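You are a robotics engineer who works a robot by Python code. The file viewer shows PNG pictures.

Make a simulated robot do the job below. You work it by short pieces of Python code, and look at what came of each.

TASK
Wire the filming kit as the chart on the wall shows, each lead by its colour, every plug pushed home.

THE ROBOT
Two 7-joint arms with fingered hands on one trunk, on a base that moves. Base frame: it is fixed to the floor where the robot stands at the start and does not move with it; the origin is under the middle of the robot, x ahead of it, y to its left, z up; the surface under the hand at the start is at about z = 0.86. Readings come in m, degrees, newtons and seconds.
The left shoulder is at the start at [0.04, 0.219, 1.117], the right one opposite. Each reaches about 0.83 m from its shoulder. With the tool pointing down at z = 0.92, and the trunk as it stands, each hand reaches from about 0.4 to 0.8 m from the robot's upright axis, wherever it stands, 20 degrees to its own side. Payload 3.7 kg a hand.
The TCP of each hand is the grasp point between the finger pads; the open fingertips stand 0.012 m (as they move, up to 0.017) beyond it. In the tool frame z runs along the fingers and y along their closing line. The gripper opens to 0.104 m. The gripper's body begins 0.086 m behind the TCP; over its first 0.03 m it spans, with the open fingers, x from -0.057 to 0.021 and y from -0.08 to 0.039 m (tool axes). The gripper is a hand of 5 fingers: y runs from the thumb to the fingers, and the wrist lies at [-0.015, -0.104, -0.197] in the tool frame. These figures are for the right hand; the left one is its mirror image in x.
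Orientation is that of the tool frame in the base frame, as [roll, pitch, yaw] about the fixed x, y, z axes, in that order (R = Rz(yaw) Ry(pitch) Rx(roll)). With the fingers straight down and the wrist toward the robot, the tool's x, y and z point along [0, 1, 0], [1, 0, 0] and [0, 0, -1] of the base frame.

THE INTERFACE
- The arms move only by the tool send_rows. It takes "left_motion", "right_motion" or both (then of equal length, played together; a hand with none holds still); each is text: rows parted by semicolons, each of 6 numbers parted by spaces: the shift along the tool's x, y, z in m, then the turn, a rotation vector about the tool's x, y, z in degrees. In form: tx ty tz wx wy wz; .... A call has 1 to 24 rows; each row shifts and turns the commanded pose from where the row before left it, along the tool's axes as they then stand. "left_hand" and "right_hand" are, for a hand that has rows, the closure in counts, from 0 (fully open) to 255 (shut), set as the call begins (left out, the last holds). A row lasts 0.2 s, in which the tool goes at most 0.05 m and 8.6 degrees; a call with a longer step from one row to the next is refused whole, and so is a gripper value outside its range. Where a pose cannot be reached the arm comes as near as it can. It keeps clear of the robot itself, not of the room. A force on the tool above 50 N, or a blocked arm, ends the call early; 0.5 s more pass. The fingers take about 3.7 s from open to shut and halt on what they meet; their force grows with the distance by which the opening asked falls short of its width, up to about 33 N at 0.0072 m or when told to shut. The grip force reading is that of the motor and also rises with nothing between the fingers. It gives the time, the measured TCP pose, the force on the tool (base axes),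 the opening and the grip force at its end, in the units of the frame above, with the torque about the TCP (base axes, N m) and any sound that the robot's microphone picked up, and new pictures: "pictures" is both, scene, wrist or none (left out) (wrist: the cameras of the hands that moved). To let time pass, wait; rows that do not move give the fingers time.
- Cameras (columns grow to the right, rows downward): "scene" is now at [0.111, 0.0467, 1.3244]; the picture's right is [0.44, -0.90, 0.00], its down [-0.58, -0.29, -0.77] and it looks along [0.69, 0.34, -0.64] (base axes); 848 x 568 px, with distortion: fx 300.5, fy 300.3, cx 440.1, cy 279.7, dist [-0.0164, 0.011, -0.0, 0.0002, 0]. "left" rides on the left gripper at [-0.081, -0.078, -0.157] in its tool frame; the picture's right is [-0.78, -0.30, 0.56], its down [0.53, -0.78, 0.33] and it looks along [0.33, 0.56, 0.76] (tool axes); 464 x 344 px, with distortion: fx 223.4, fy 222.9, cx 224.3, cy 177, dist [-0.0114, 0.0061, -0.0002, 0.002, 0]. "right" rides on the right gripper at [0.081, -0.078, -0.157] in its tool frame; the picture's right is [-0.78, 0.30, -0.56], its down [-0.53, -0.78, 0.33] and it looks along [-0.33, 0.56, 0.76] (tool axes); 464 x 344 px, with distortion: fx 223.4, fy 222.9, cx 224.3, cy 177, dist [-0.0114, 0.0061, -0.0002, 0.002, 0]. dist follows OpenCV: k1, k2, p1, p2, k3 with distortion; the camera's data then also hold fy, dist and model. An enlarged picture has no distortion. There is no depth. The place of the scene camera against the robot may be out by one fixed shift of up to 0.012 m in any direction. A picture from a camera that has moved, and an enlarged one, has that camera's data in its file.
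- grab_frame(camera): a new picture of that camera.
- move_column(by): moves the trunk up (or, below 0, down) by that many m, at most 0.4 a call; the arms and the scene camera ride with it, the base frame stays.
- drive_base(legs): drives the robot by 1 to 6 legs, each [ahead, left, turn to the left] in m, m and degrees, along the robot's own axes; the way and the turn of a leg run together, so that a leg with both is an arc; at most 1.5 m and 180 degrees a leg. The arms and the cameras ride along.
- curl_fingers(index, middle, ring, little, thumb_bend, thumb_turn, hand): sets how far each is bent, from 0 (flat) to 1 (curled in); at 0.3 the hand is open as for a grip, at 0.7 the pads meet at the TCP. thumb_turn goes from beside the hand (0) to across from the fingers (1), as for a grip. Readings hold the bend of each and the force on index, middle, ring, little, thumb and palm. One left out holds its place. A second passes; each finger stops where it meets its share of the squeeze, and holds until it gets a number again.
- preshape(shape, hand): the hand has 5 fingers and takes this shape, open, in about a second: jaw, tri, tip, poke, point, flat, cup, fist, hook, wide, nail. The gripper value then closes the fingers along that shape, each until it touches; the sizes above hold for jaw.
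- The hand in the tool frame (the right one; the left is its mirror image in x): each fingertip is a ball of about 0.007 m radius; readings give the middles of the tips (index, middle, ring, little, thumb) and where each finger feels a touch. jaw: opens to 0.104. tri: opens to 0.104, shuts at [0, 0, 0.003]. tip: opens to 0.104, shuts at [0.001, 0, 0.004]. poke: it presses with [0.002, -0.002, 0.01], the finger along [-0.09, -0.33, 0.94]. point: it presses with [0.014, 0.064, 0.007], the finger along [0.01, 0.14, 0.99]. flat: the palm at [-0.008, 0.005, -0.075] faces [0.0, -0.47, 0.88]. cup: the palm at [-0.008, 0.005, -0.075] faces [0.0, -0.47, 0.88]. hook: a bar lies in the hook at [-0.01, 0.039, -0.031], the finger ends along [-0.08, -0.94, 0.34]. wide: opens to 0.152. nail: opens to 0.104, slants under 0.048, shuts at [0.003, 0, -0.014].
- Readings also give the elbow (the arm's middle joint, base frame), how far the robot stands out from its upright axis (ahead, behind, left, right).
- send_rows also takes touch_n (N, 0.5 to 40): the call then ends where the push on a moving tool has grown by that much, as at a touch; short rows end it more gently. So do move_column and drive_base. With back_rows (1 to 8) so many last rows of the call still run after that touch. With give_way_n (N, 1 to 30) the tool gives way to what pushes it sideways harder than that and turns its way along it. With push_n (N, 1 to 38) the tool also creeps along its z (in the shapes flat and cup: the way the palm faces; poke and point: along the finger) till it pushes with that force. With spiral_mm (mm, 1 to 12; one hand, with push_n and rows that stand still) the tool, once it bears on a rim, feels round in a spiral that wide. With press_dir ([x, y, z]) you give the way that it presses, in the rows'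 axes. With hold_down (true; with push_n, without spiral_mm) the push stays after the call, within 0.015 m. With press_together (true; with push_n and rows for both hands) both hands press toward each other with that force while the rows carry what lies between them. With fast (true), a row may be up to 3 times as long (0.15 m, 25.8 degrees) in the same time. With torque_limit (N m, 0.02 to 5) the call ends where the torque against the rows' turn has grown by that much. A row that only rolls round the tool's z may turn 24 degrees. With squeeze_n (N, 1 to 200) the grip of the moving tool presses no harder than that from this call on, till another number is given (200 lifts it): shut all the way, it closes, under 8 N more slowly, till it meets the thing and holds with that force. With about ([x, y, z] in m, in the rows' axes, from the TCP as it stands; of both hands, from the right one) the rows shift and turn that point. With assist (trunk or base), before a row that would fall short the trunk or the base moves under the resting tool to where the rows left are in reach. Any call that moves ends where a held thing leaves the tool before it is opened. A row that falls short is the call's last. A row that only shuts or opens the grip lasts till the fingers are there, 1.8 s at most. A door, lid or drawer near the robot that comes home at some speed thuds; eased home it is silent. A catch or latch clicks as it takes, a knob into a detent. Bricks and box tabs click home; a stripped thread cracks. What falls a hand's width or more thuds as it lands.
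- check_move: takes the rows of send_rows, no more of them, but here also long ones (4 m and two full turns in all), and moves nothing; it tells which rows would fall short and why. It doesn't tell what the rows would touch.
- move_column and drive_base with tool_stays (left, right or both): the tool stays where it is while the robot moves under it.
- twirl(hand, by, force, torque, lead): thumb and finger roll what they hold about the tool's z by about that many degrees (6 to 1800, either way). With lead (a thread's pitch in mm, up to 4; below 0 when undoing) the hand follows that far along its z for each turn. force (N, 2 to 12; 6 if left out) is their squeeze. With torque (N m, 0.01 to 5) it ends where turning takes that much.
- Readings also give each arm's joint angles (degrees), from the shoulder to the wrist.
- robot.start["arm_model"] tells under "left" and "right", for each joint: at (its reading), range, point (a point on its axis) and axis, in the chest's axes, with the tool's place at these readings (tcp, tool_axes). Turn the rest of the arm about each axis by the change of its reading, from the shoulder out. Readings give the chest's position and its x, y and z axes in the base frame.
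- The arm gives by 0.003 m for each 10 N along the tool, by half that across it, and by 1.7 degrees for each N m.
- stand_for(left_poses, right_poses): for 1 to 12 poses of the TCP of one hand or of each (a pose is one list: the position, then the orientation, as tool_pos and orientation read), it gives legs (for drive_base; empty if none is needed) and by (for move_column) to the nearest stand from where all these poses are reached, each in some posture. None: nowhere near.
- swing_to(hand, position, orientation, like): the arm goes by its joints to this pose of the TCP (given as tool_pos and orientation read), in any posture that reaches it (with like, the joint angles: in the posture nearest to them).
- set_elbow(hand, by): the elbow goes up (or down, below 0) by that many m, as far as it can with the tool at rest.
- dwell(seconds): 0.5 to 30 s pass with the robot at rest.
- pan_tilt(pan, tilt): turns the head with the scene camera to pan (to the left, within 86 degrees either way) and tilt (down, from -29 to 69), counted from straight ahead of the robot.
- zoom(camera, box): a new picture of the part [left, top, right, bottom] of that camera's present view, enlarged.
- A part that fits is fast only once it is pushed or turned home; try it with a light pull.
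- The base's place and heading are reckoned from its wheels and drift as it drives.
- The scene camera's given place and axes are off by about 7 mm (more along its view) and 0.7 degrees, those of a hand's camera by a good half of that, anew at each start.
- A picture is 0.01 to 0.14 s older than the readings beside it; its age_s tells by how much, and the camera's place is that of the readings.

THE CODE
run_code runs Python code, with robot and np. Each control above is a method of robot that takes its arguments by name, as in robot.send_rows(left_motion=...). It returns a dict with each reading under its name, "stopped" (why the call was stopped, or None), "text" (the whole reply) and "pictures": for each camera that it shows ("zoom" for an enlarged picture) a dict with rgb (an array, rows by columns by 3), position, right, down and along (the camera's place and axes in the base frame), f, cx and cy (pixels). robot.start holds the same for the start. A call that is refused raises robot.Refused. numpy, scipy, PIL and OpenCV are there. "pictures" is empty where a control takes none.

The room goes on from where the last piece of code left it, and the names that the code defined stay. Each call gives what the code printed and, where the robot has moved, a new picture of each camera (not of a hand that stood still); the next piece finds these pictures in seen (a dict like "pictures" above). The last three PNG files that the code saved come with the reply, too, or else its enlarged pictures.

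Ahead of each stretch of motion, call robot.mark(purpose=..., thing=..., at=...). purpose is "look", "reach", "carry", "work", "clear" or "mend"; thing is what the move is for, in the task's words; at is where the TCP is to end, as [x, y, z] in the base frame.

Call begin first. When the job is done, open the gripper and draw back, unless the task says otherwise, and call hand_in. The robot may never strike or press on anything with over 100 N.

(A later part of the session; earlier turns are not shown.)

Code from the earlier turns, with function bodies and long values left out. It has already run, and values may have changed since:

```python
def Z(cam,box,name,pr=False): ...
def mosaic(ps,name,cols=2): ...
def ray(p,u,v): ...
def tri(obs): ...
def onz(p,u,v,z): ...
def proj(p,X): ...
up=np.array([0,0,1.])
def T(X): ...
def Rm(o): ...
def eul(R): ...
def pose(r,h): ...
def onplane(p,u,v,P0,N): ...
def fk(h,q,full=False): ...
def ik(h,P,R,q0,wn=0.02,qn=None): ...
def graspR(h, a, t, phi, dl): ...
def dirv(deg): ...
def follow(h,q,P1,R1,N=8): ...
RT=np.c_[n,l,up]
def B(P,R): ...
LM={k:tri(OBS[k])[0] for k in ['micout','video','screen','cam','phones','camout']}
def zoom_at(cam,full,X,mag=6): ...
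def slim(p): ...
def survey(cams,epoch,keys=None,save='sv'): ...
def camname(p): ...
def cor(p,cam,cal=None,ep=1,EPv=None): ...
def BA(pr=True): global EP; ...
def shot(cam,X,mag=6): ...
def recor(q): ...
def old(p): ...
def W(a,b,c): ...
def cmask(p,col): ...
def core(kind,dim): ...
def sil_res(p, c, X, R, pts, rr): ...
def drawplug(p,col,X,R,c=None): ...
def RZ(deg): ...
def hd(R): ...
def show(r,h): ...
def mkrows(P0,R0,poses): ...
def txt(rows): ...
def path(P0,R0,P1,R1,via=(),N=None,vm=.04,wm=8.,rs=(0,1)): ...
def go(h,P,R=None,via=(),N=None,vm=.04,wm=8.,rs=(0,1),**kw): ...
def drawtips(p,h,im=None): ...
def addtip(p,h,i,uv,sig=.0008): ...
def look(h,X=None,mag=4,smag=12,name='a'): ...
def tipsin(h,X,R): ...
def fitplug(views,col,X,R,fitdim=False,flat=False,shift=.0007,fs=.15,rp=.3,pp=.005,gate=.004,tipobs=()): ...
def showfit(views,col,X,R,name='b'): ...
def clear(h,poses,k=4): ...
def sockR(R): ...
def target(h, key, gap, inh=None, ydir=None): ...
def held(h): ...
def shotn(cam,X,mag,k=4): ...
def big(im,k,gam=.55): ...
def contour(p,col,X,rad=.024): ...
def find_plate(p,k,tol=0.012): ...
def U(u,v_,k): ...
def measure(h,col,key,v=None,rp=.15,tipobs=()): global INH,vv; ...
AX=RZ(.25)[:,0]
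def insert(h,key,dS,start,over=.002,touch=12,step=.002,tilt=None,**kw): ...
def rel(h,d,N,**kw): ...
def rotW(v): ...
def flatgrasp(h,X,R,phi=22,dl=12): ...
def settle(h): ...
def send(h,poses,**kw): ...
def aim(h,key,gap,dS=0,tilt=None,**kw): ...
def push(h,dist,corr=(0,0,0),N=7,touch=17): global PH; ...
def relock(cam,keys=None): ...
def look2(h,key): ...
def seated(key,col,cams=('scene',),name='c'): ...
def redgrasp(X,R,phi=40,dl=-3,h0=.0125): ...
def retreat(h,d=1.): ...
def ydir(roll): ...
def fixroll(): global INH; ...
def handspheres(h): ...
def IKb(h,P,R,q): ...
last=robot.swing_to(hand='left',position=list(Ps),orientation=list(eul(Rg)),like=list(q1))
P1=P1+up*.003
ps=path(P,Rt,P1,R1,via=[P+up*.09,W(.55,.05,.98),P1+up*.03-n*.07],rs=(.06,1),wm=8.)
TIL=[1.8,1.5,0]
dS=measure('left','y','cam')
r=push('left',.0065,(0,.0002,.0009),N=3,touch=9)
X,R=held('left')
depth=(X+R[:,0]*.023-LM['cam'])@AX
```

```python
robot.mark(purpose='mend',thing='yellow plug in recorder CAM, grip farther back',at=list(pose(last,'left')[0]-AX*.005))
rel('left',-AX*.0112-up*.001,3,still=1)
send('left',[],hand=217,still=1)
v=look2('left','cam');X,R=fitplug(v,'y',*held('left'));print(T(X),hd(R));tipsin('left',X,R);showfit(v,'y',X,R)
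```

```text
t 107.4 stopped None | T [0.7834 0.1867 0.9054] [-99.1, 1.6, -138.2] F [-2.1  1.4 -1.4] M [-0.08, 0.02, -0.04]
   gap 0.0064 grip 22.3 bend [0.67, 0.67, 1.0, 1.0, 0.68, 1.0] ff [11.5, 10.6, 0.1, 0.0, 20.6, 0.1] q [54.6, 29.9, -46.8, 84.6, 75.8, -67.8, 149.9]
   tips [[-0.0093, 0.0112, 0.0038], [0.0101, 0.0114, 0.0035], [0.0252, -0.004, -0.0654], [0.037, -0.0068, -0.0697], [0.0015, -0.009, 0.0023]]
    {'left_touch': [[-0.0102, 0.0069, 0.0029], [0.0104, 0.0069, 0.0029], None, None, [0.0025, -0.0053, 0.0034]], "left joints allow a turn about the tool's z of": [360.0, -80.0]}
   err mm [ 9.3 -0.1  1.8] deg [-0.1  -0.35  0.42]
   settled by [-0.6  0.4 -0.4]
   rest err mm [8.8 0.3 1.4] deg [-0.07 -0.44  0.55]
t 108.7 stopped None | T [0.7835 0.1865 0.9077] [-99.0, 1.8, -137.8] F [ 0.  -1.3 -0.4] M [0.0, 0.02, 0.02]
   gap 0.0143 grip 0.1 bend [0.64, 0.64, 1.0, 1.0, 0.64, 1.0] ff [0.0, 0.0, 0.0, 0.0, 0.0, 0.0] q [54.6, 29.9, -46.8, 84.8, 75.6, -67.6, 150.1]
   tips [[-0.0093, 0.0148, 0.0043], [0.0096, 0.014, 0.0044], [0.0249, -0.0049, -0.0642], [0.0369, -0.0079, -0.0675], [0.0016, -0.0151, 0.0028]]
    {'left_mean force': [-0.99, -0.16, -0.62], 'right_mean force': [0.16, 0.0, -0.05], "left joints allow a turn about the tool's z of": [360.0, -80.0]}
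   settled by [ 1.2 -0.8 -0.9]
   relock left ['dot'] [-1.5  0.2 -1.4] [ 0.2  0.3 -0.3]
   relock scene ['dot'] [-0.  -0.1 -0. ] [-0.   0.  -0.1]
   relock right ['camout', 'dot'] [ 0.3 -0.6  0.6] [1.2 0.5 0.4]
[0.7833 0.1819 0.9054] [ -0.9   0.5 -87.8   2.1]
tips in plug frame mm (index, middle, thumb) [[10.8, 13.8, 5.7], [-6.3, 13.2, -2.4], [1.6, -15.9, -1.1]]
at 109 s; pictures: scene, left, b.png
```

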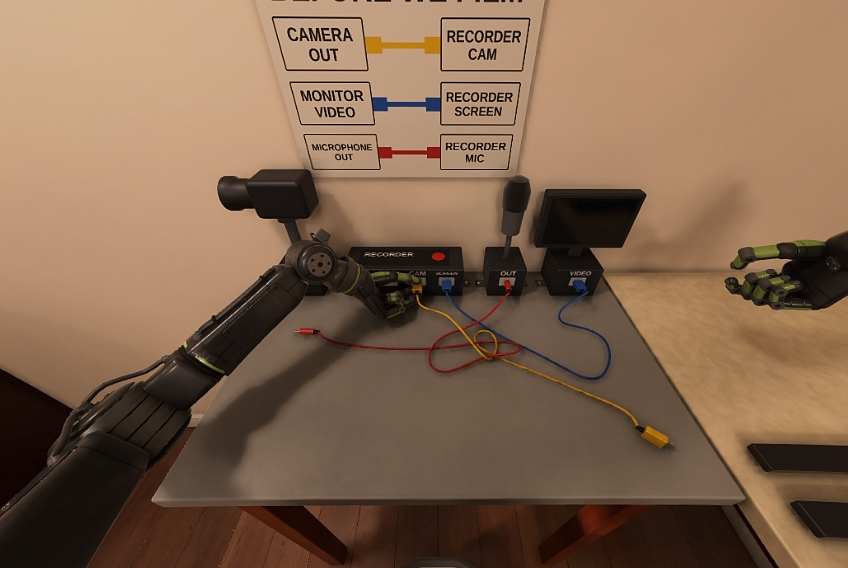

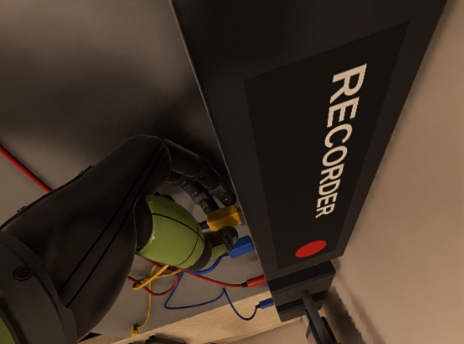

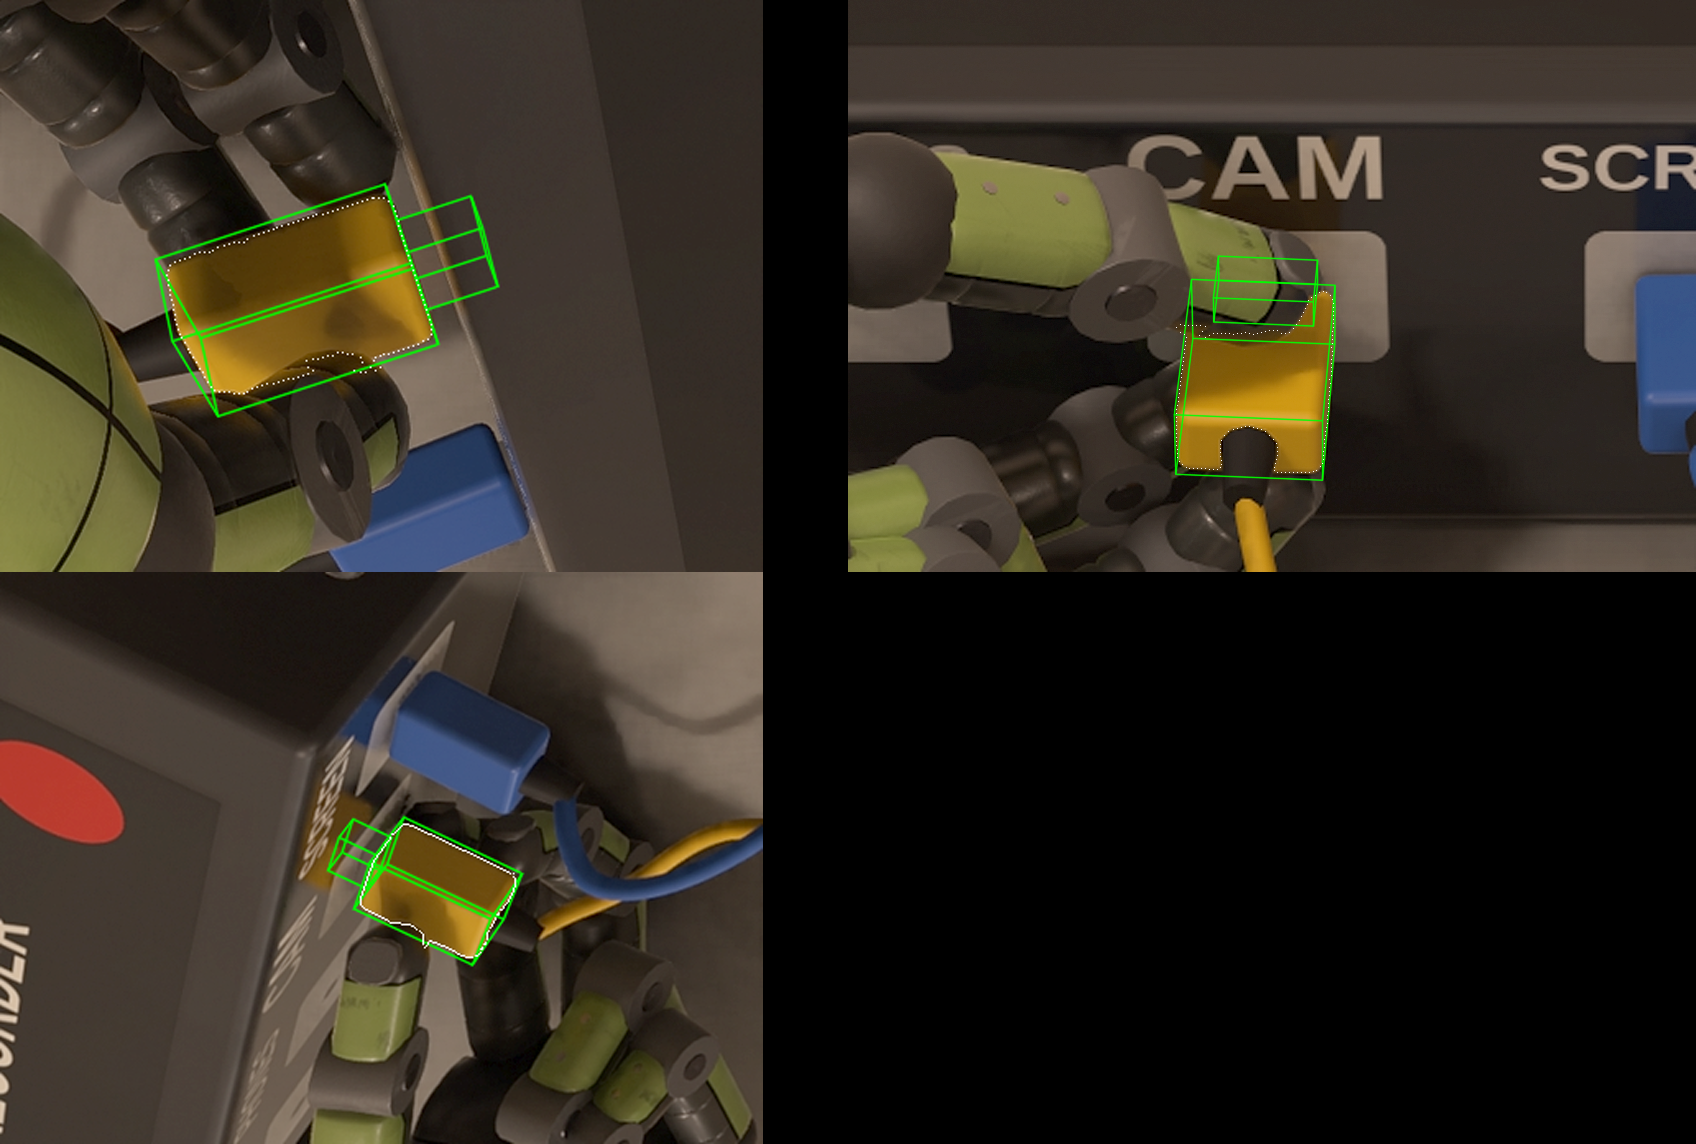

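```python
h='left'
Xp,Rp=held(h);print(T(Xp),hd(Rp))
Xp=W(.7833,.1819,.9054)
P,Rt=pose(last,h)
P1=P+RT@np.array([-.0055,-.0009,-.0005])
robot.mark(purpose='mend',thing='yellow plug in the recorder CAM socket',at=[float(x) for x in P1])
clear(h,[(P1,Rt)])
r=go(h,P1,Rt,N=2)
tipsin(h,Xp,Rp)
r=send(h,[],still=5,hand=255,squeeze_n=22)
tipsin(h,Xp,Rp)
P,Rt=pose(last,h);INH=(Rt.T@(Xp-P),Rt.T@Rp)
dS=measure(h,'y','cam')
tipsin(h,*held(h))
```

```text
[0.7828 0.1812 0.9068] [ -1.3   3.1 -86.5   1.6]
clearance [(('pip', 'table'), (0.001, 0)), (('index', 'rec'), (0.0095, 0)), (('cam', 'camera'), (0.0149, 0)), (('thumb', 'rec'), (0.0154, 0))]
t 109.6 stopped None | T [0.7785 0.1856 0.9054] [-99.0, 1.8, -137.6] F [-0.2 -0.3  0.2] M [0.01, 0.02, 0.0]
   gap 0.0158 grip 0.1 bend [0.64, 0.64, 0.96, 0.96, 0.63, 1.0] ff [0.1, 0.7, 0.0, 0.0, 0.0, 0.0] q [54.0, 30.4, -46.8, 86.3, 75.2, -67.6, 151.1]
   tips [[-0.009, 0.0151, 0.0039], [0.0084, 0.0157, 0.0041], [0.0245, -0.0075, -0.0559], [0.0373, -0.0089, -0.0614], [-0.0002, -0.0164, 0.0032]]
    {'left_touch': [None, [0.0084, 0.0505, -0.0297], None, None, None], "left joints allow a turn about the tool's z of": [360.0, -90.0]}
   err mm [-0.6  0.8 -0.9] deg [0.08 0.14 0.29]
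   settled by [0.6 0.7 0.8]
   rest err mm [ 0.   1.6 -0.1] deg [ 0.03  0.05 -0.04]
tips in plug frame mm (index, middle, thumb) [[4.2, 14.8, 6.6], [-11.5, 15.0, -0.9], [-1.2, -16.6, -0.5]]
t 111.5 stopped None | T [0.779  0.1857 0.9051] [-99.0, 1.8, -137.7] F [0.5 1.  0. ] M [-0.02, 0.04, 0.03]
   gap 0.0051 grip 22.0 bend [0.67, 0.69, 1.0, 1.0, 0.67, 1.0] ff [11.2, 10.1, 0.0, 0.0, 20.2, 0.0] q [54.0, 30.4, -46.8, 86.3, 75.2, -67.6, 151.1]
   tips [[-0.0091, 0.0094, 0.0037], [0.0104, 0.0094, 0.0042], [0.0248, -0.0066, -0.0634], [0.0375, -0.0054, -0.0687], [0.0003, -0.0114, 0.0021]]
    {'left_mean force': [0.18, 0.23, -0.13], 'left_touch': [[-0.0087, 0.0055, 0.0043], [0.0092, 0.0048, 0.0031], None, None, [0.0, -0.0058, 0.0027]], 'right_mean force': [0.17, 0.0, 0.0], "left joints allow a turn about the tool's z of": [360.0, -90.0]}
   settled by [0.5 0.6 0.8]
tips in plug frame mm (index, middle, thumb) [[5.0, 9.5, 6.1], [-12.4, 9.0, -2.6], [-2.3, -11.6, 0.9]]
   relock left ['dot'] [-1.7 -0.  -1.1] [ 0.2  0.3 -0.4]
   relock scene ['dot'] [-0.  -0.1 -0. ] [-0. -0. -0.]
   relock right ['camout', 'mic', 'dot'] [ 0.3 -0.5  0.6] [1.  0.2 0.4]
plug [0.7834 0.1817 0.9059] [ -0.4  -1.4 -88.3   1.1] sd [0.4 0.5 0.5 0.3 0.3 0.3] sh [[0.3, -0.1, 0.0], [-0.2, 0.1, -0.0], [-0.1, 0.0, 0.0]] cost 14.8
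plate mm [None, None, None]
socket seen - map mm [-0. -0.  0.]  tip - socket mm [ 5.7 -0.4 -0.4]
tips in plug frame mm (index, middle, thumb) [[5.8, 9.5, 6.3], [-11.7, 10.5, -2.2], [-3.2, -10.8, 1.1]]
at 112 s; pictures: scene, left, b.png, a.png
```

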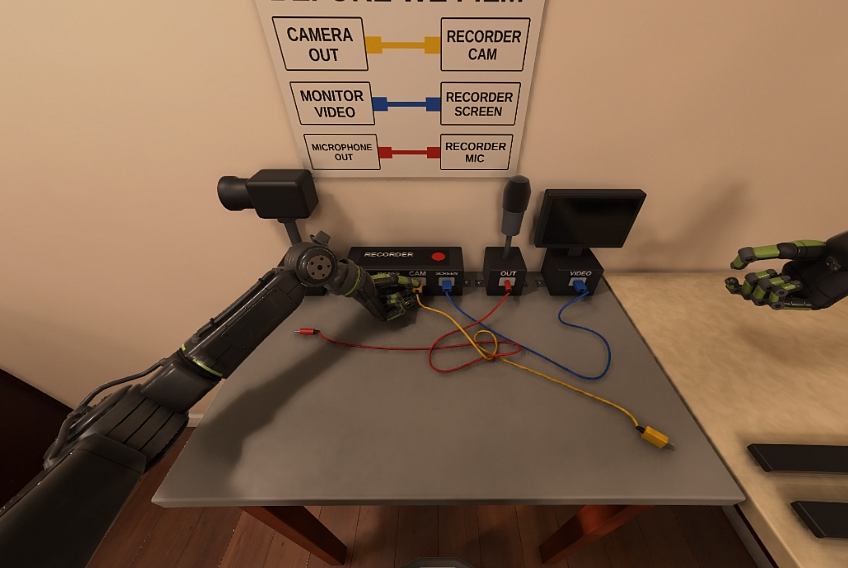

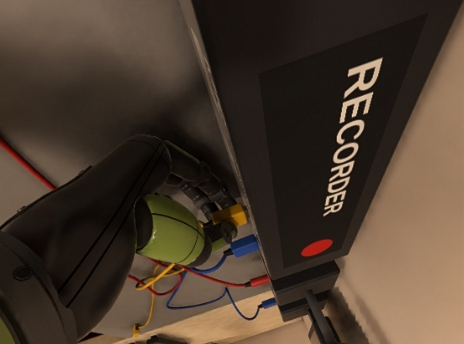

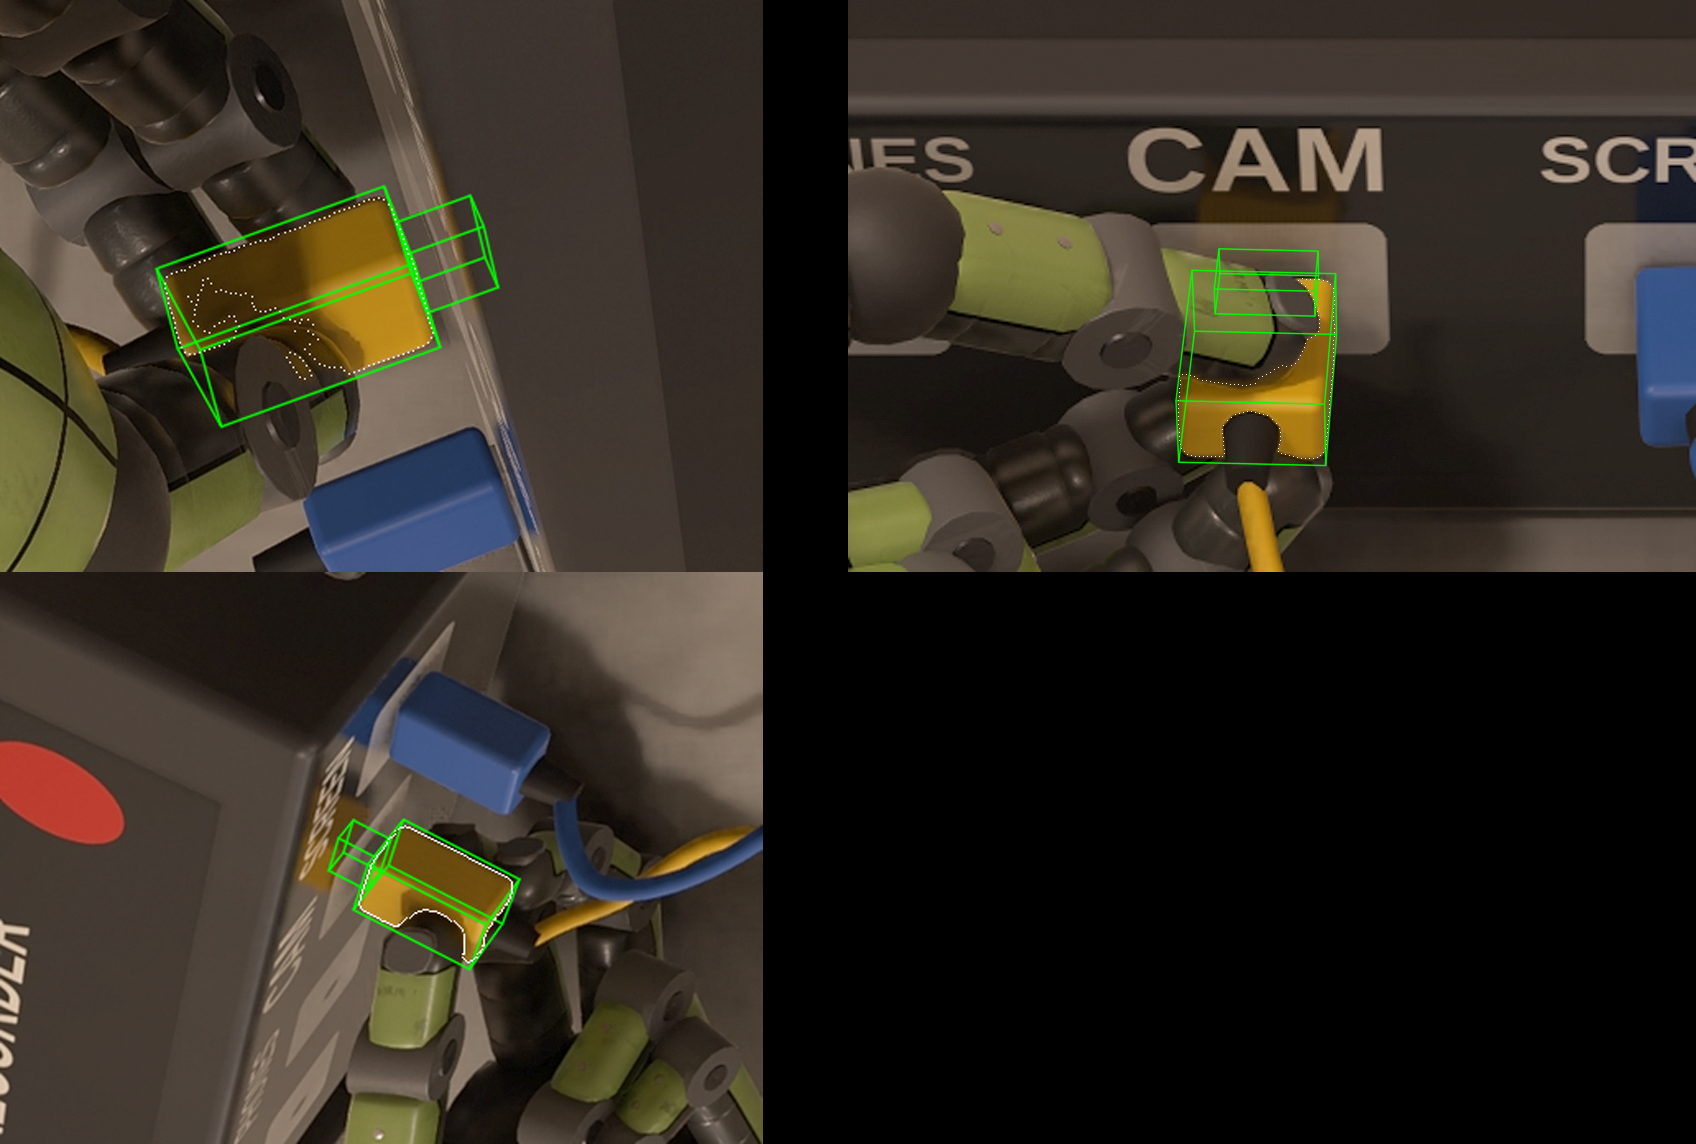

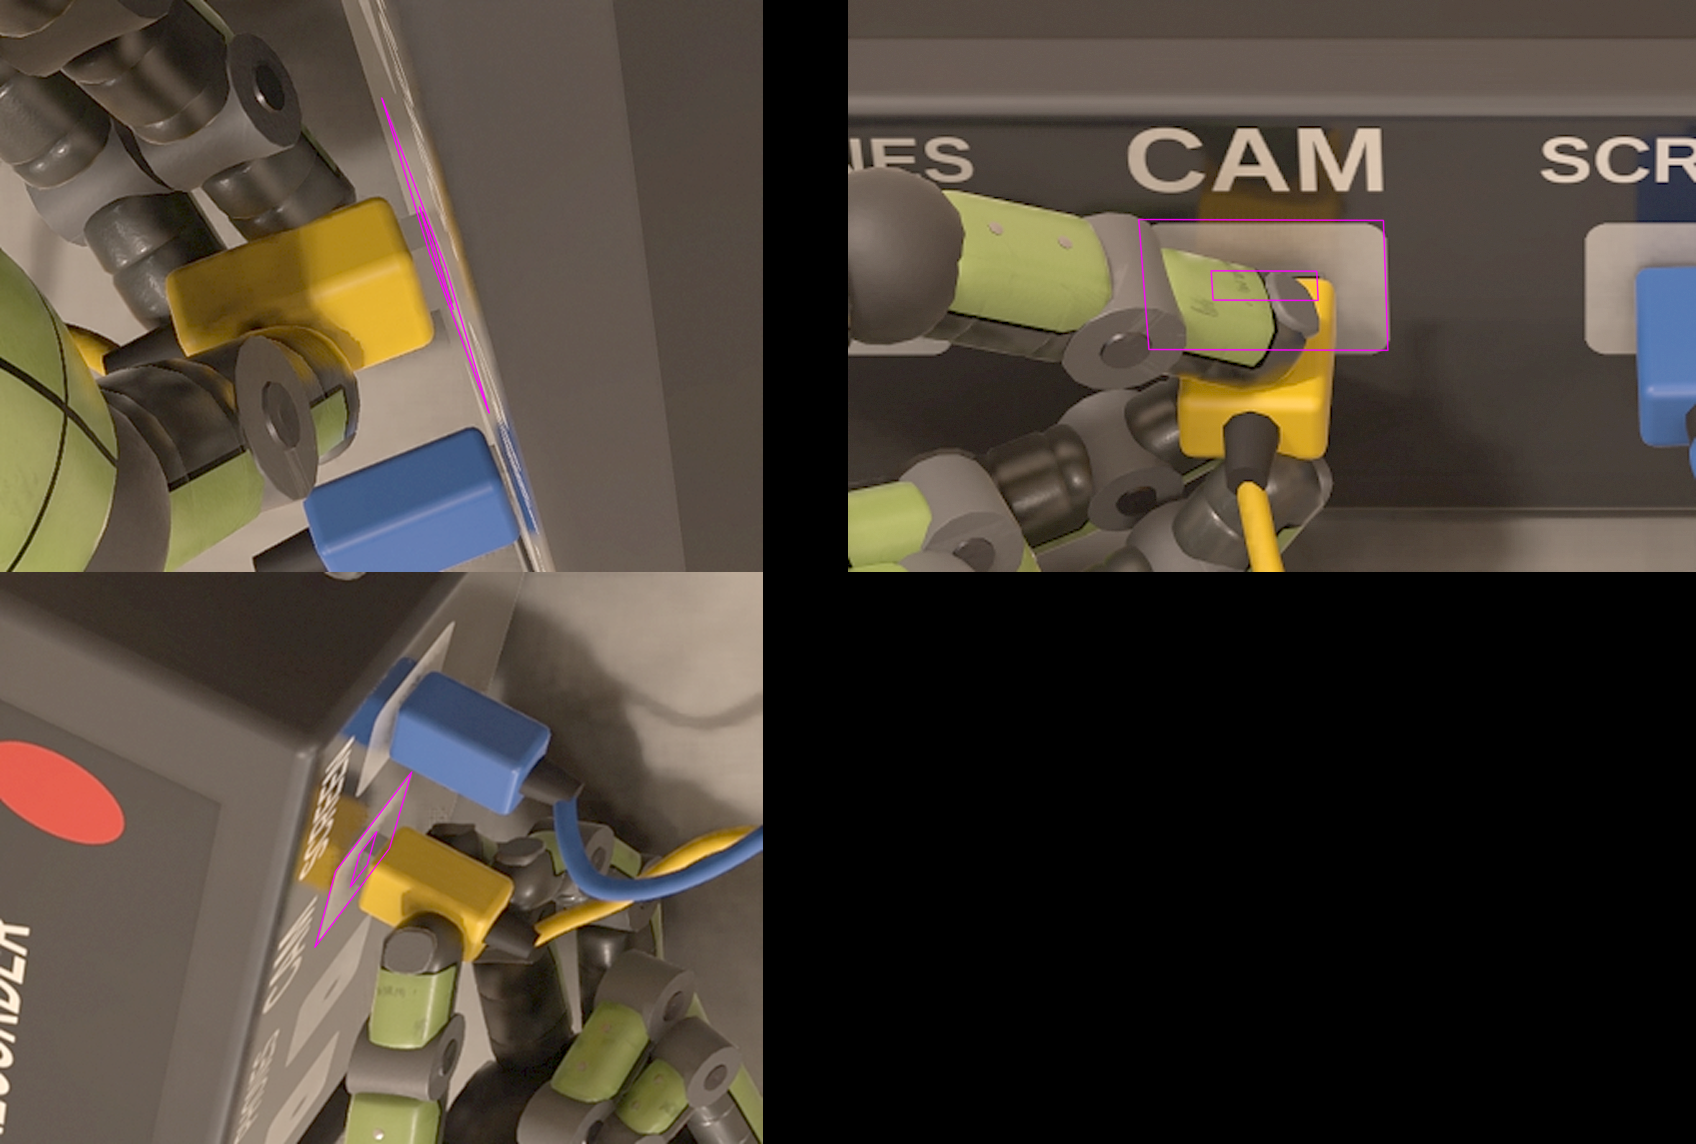

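```python
P,Rt=pose(last,h)
robot.mark(purpose='work',thing='yellow plug into the recorder CAM socket',at=[float(x) for x in P+AX*.0035])
r=push(h,.0115,(0,-.0008,0),N=6,touch=20)
print([x for x in r['text'].split('\n') if 'heard' in x])
dS=measure(h,'y','cam')
tipsin(h,*held(h))
```

```text
t 113.1 stopped None | T [0.7836 0.1859 0.9052] [-99.3, 1.6, -138.1] F [-14.7   2.8   0.4] M [-0.07, 0.05, 0.01]
   gap 0.0051 grip 22.2 bend [0.68, 0.68, 1.0, 1.0, 0.67, 1.0] ff [11.9, 11.4, 0.0, 0.0, 22.4, 0.0] q [54.8, 29.1, -46.9, 83.2, 75.9, -68.0, 149.1]
   tips [[-0.0084, 0.0093, 0.0039], [0.0104, 0.0094, 0.0042], [0.0253, -0.0058, -0.0652], [0.0361, -0.0059, -0.07], [0.002, -0.011, 0.0018]]
    {'left_touch': [[-0.008, 0.0044, 0.0043], [0.0103, 0.0046, 0.0029], None, None, [0.0019, -0.0062, 0.003]], "left joints allow a turn about the tool's z of": [220.0, -90.0], 'heard': 'snap'}
   err mm [-7.4  0.3 -0.7] deg [ 0.24  0.39 -0.17]
   settled by [ 1.2 -0.  -0.6]
   rest err mm [-6.3  0.3 -1.4] deg [ 0.26  0.27 -0.31]
['heard: snap']
   relock left ['dot'] [-1.9 -0.1 -1. ] [ 0.1  0.2 -0.4]
   relock scene ['dot'] [ 0. -0.  0.] [ 0. -0. -0.]
   relock right ['dot'] [-0.1 -0.2 -0.5] [-0.3  0.   0.1]
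plug [0.7868 0.1817 0.9053] [  0.7   0.8 -88.1   1.7] sd [0.4 0.5 0.5 0.4 0.3 0.3] sh [[0.1, 0.2, 0.4], [-0.3, -0.1, -0.2], [0.1, -0.0, -0.1]] cost 18.5
plate mm [None, None, None]
socket seen - map mm [-0.  0.  0.]  tip - socket mm [ 9.1  0.  -0.2]
tips in plug frame mm (index, middle, thumb) [[6.8, 10.5, 5.1], [-10.4, 10.7, -2.4], [-2.6, -9.8, 0.4]]
at 113 s; pictures: scene, left, b.png, a.png
```

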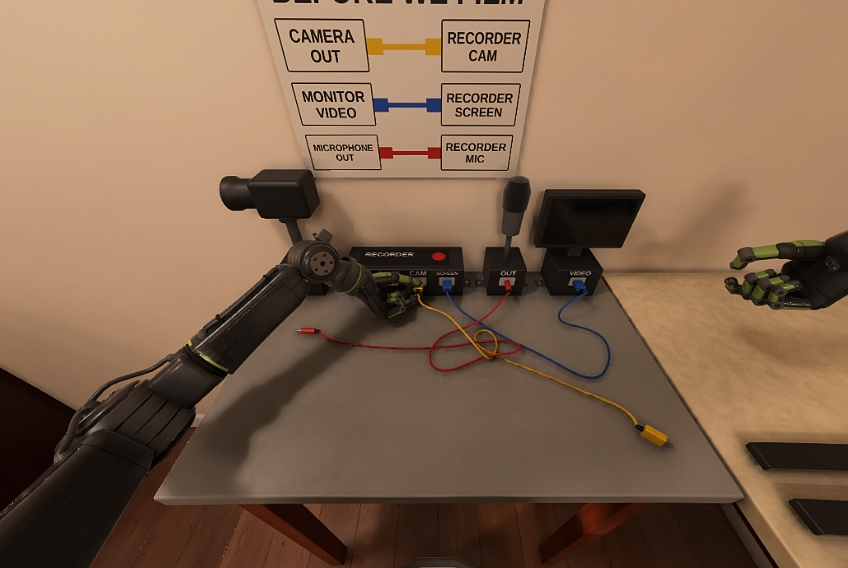

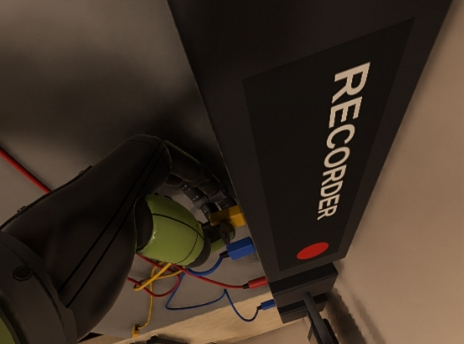

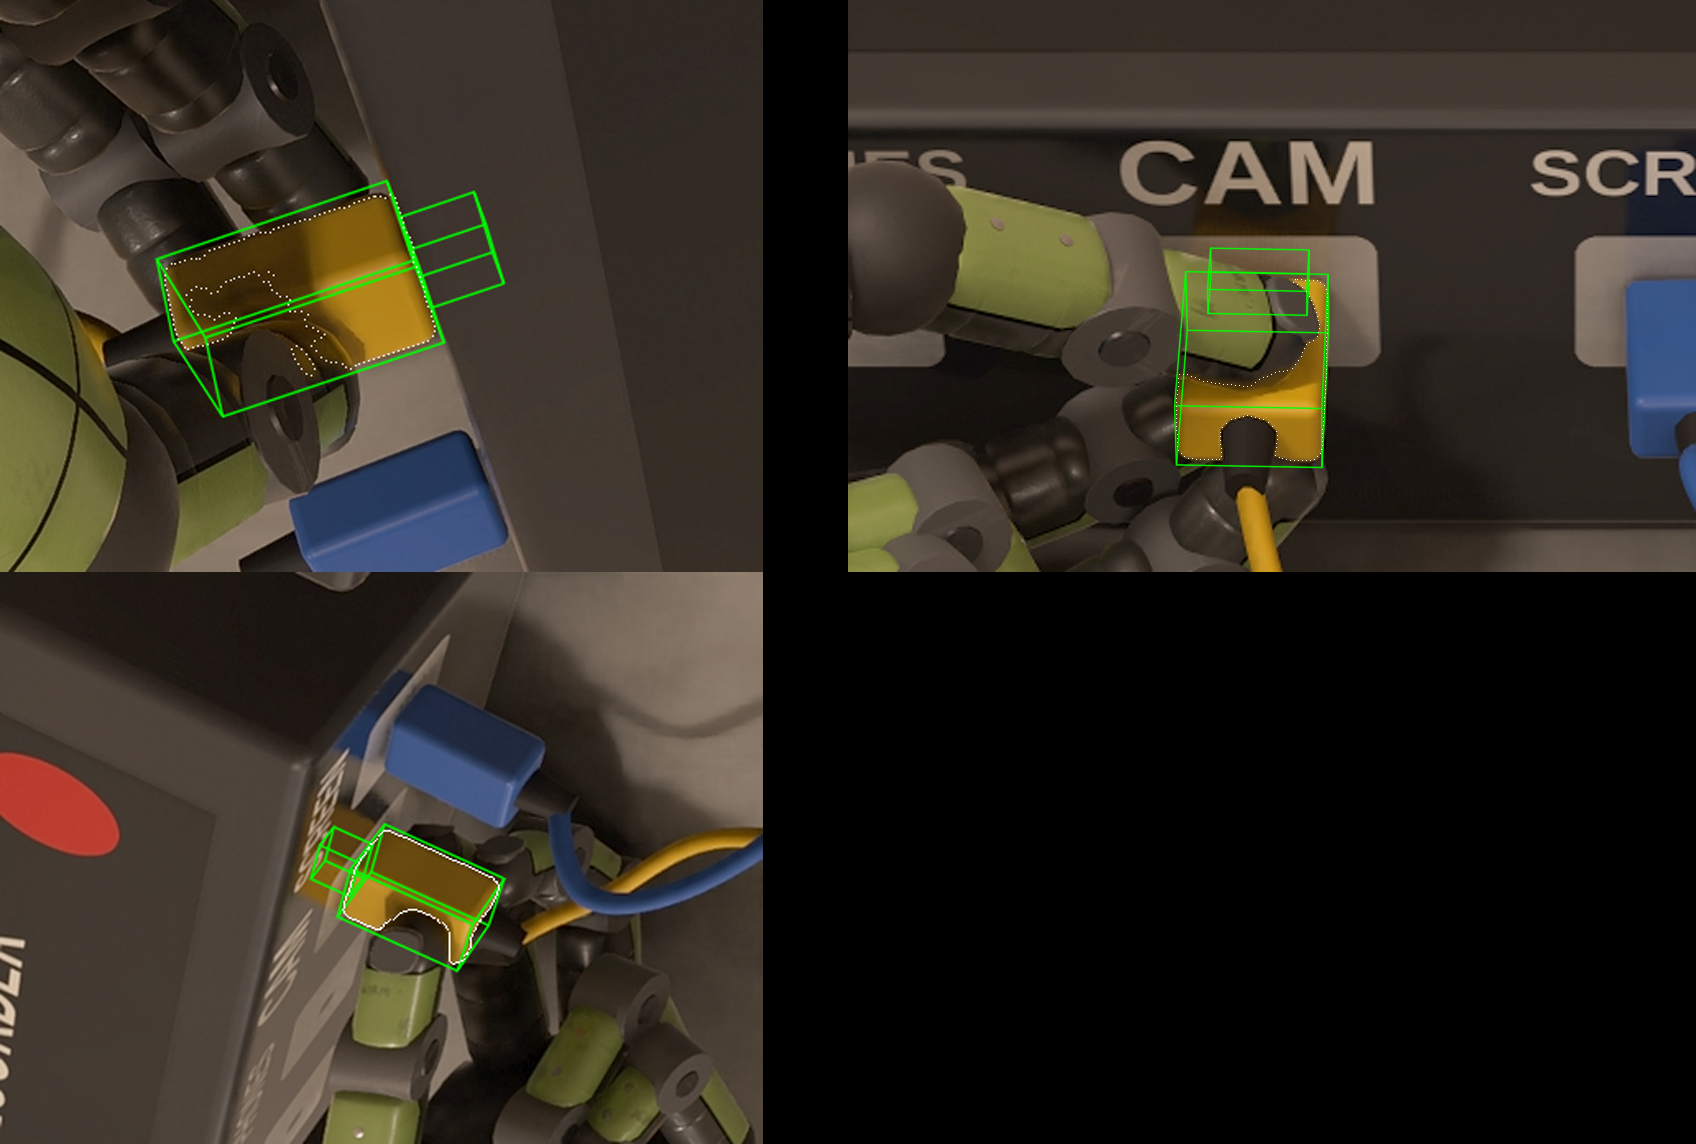

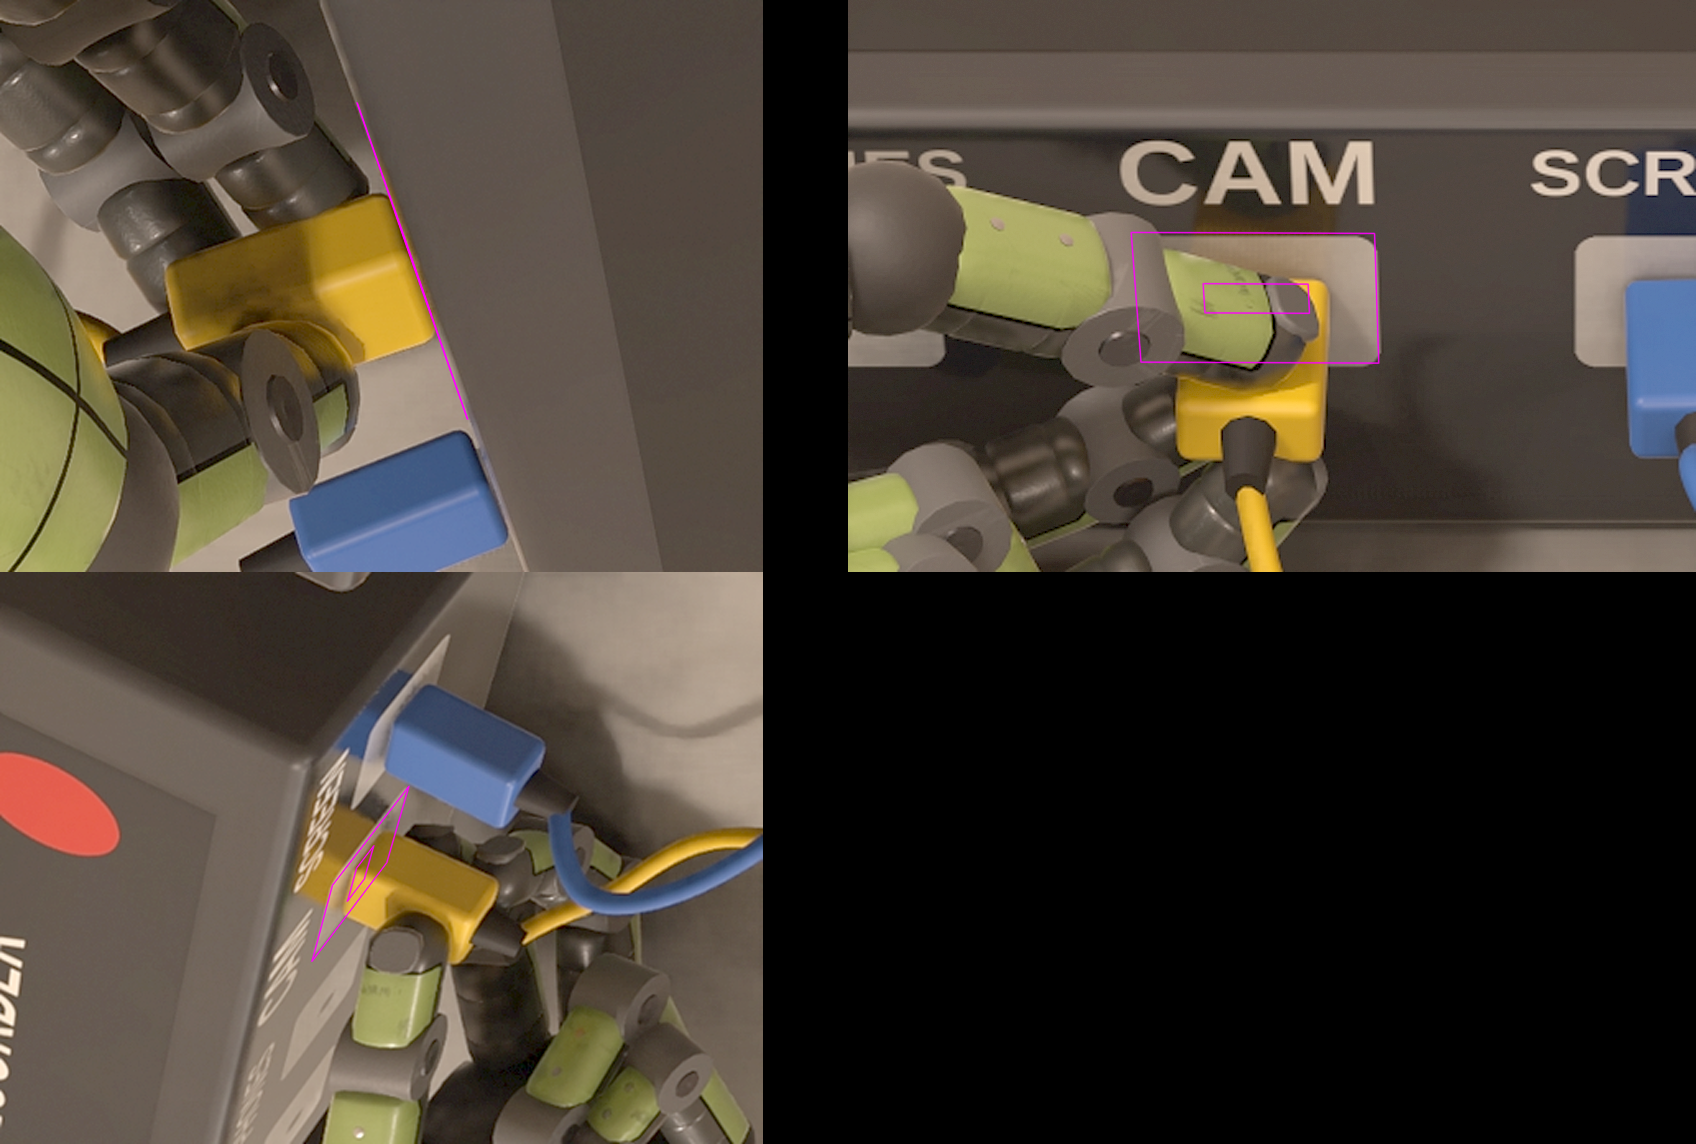

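```python
r=send(h,[(PH[0]-AX*d,PH[1]) for d in(.004,.0075,.0097)],still=2)
dS=measure(h,'y','cam')
```

```text
t 114.2 stopped None | T [0.7834 0.1858 0.9056] [-99.2, 1.5, -137.9] F [-7.9  2.5 -3.9] M [0.02, 0.08, -0.01]
   gap 0.0052 grip 21.7 bend [0.68, 0.68, 1.0, 1.0, 0.67, 1.0] ff [12.9, 11.8, 0.0, 0.0, 20.7, 0.0] q [54.6, 29.5, -46.7, 84.2, 75.6, -68.0, 150.0]
   tips [[-0.0084, 0.0093, 0.0039], [0.0104, 0.0094, 0.0042], [0.0253, -0.0058, -0.0652], [0.0361, -0.0059, -0.07], [0.0015, -0.0101, 0.0024]]
    {'left_mean force': [-9.4, -0.04, -3.34], 'left_touch': [[-0.0073, 0.0053, 0.0041], [0.0095, 0.0048, 0.0038], None, None, [0.0029, -0.006, 0.0025]], 'right_mean force': [-0.04, -0.42, 0.12], "left joints allow a turn about the tool's z of": [230.0, -80.0]}
   err mm [ 2.1  0.3 -0.3] deg [0.11 0.44 0.03]
   settled by [ 0.3  0.1 -0.4]
   rest err mm [ 2.4  0.4 -0.8] deg [ 0.08  0.33 -0.02]
   relock left ['dot'] [-1.4 -0.  -0.9] [ 0.1  0.2 -0.3]
   relock scene ['dot'] [ 0.  -0.1  0. ] [-0. -0. -0.]
   relock right ['dot'] [-0.1  0.  -0.1] [-0.1  0.   0.1]
plug [0.7867 0.1818 0.9056] [  0.8  -0.1 -88.    2. ] sd [0.5 0.6 0.5 0.4 0.3 0.3] sh [[0.2, 0.4, 0.5], [-0.2, -0.3, -0.2], [-0.0, -0.1, -0.3]] cost 23.0
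plate mm [None, None, None]
socket seen - map mm [-0.  0.  0.]  tip - socket mm [ 9.1  0.2 -0.2]
at 114 s; pictures: scene, b.png, a.png
```

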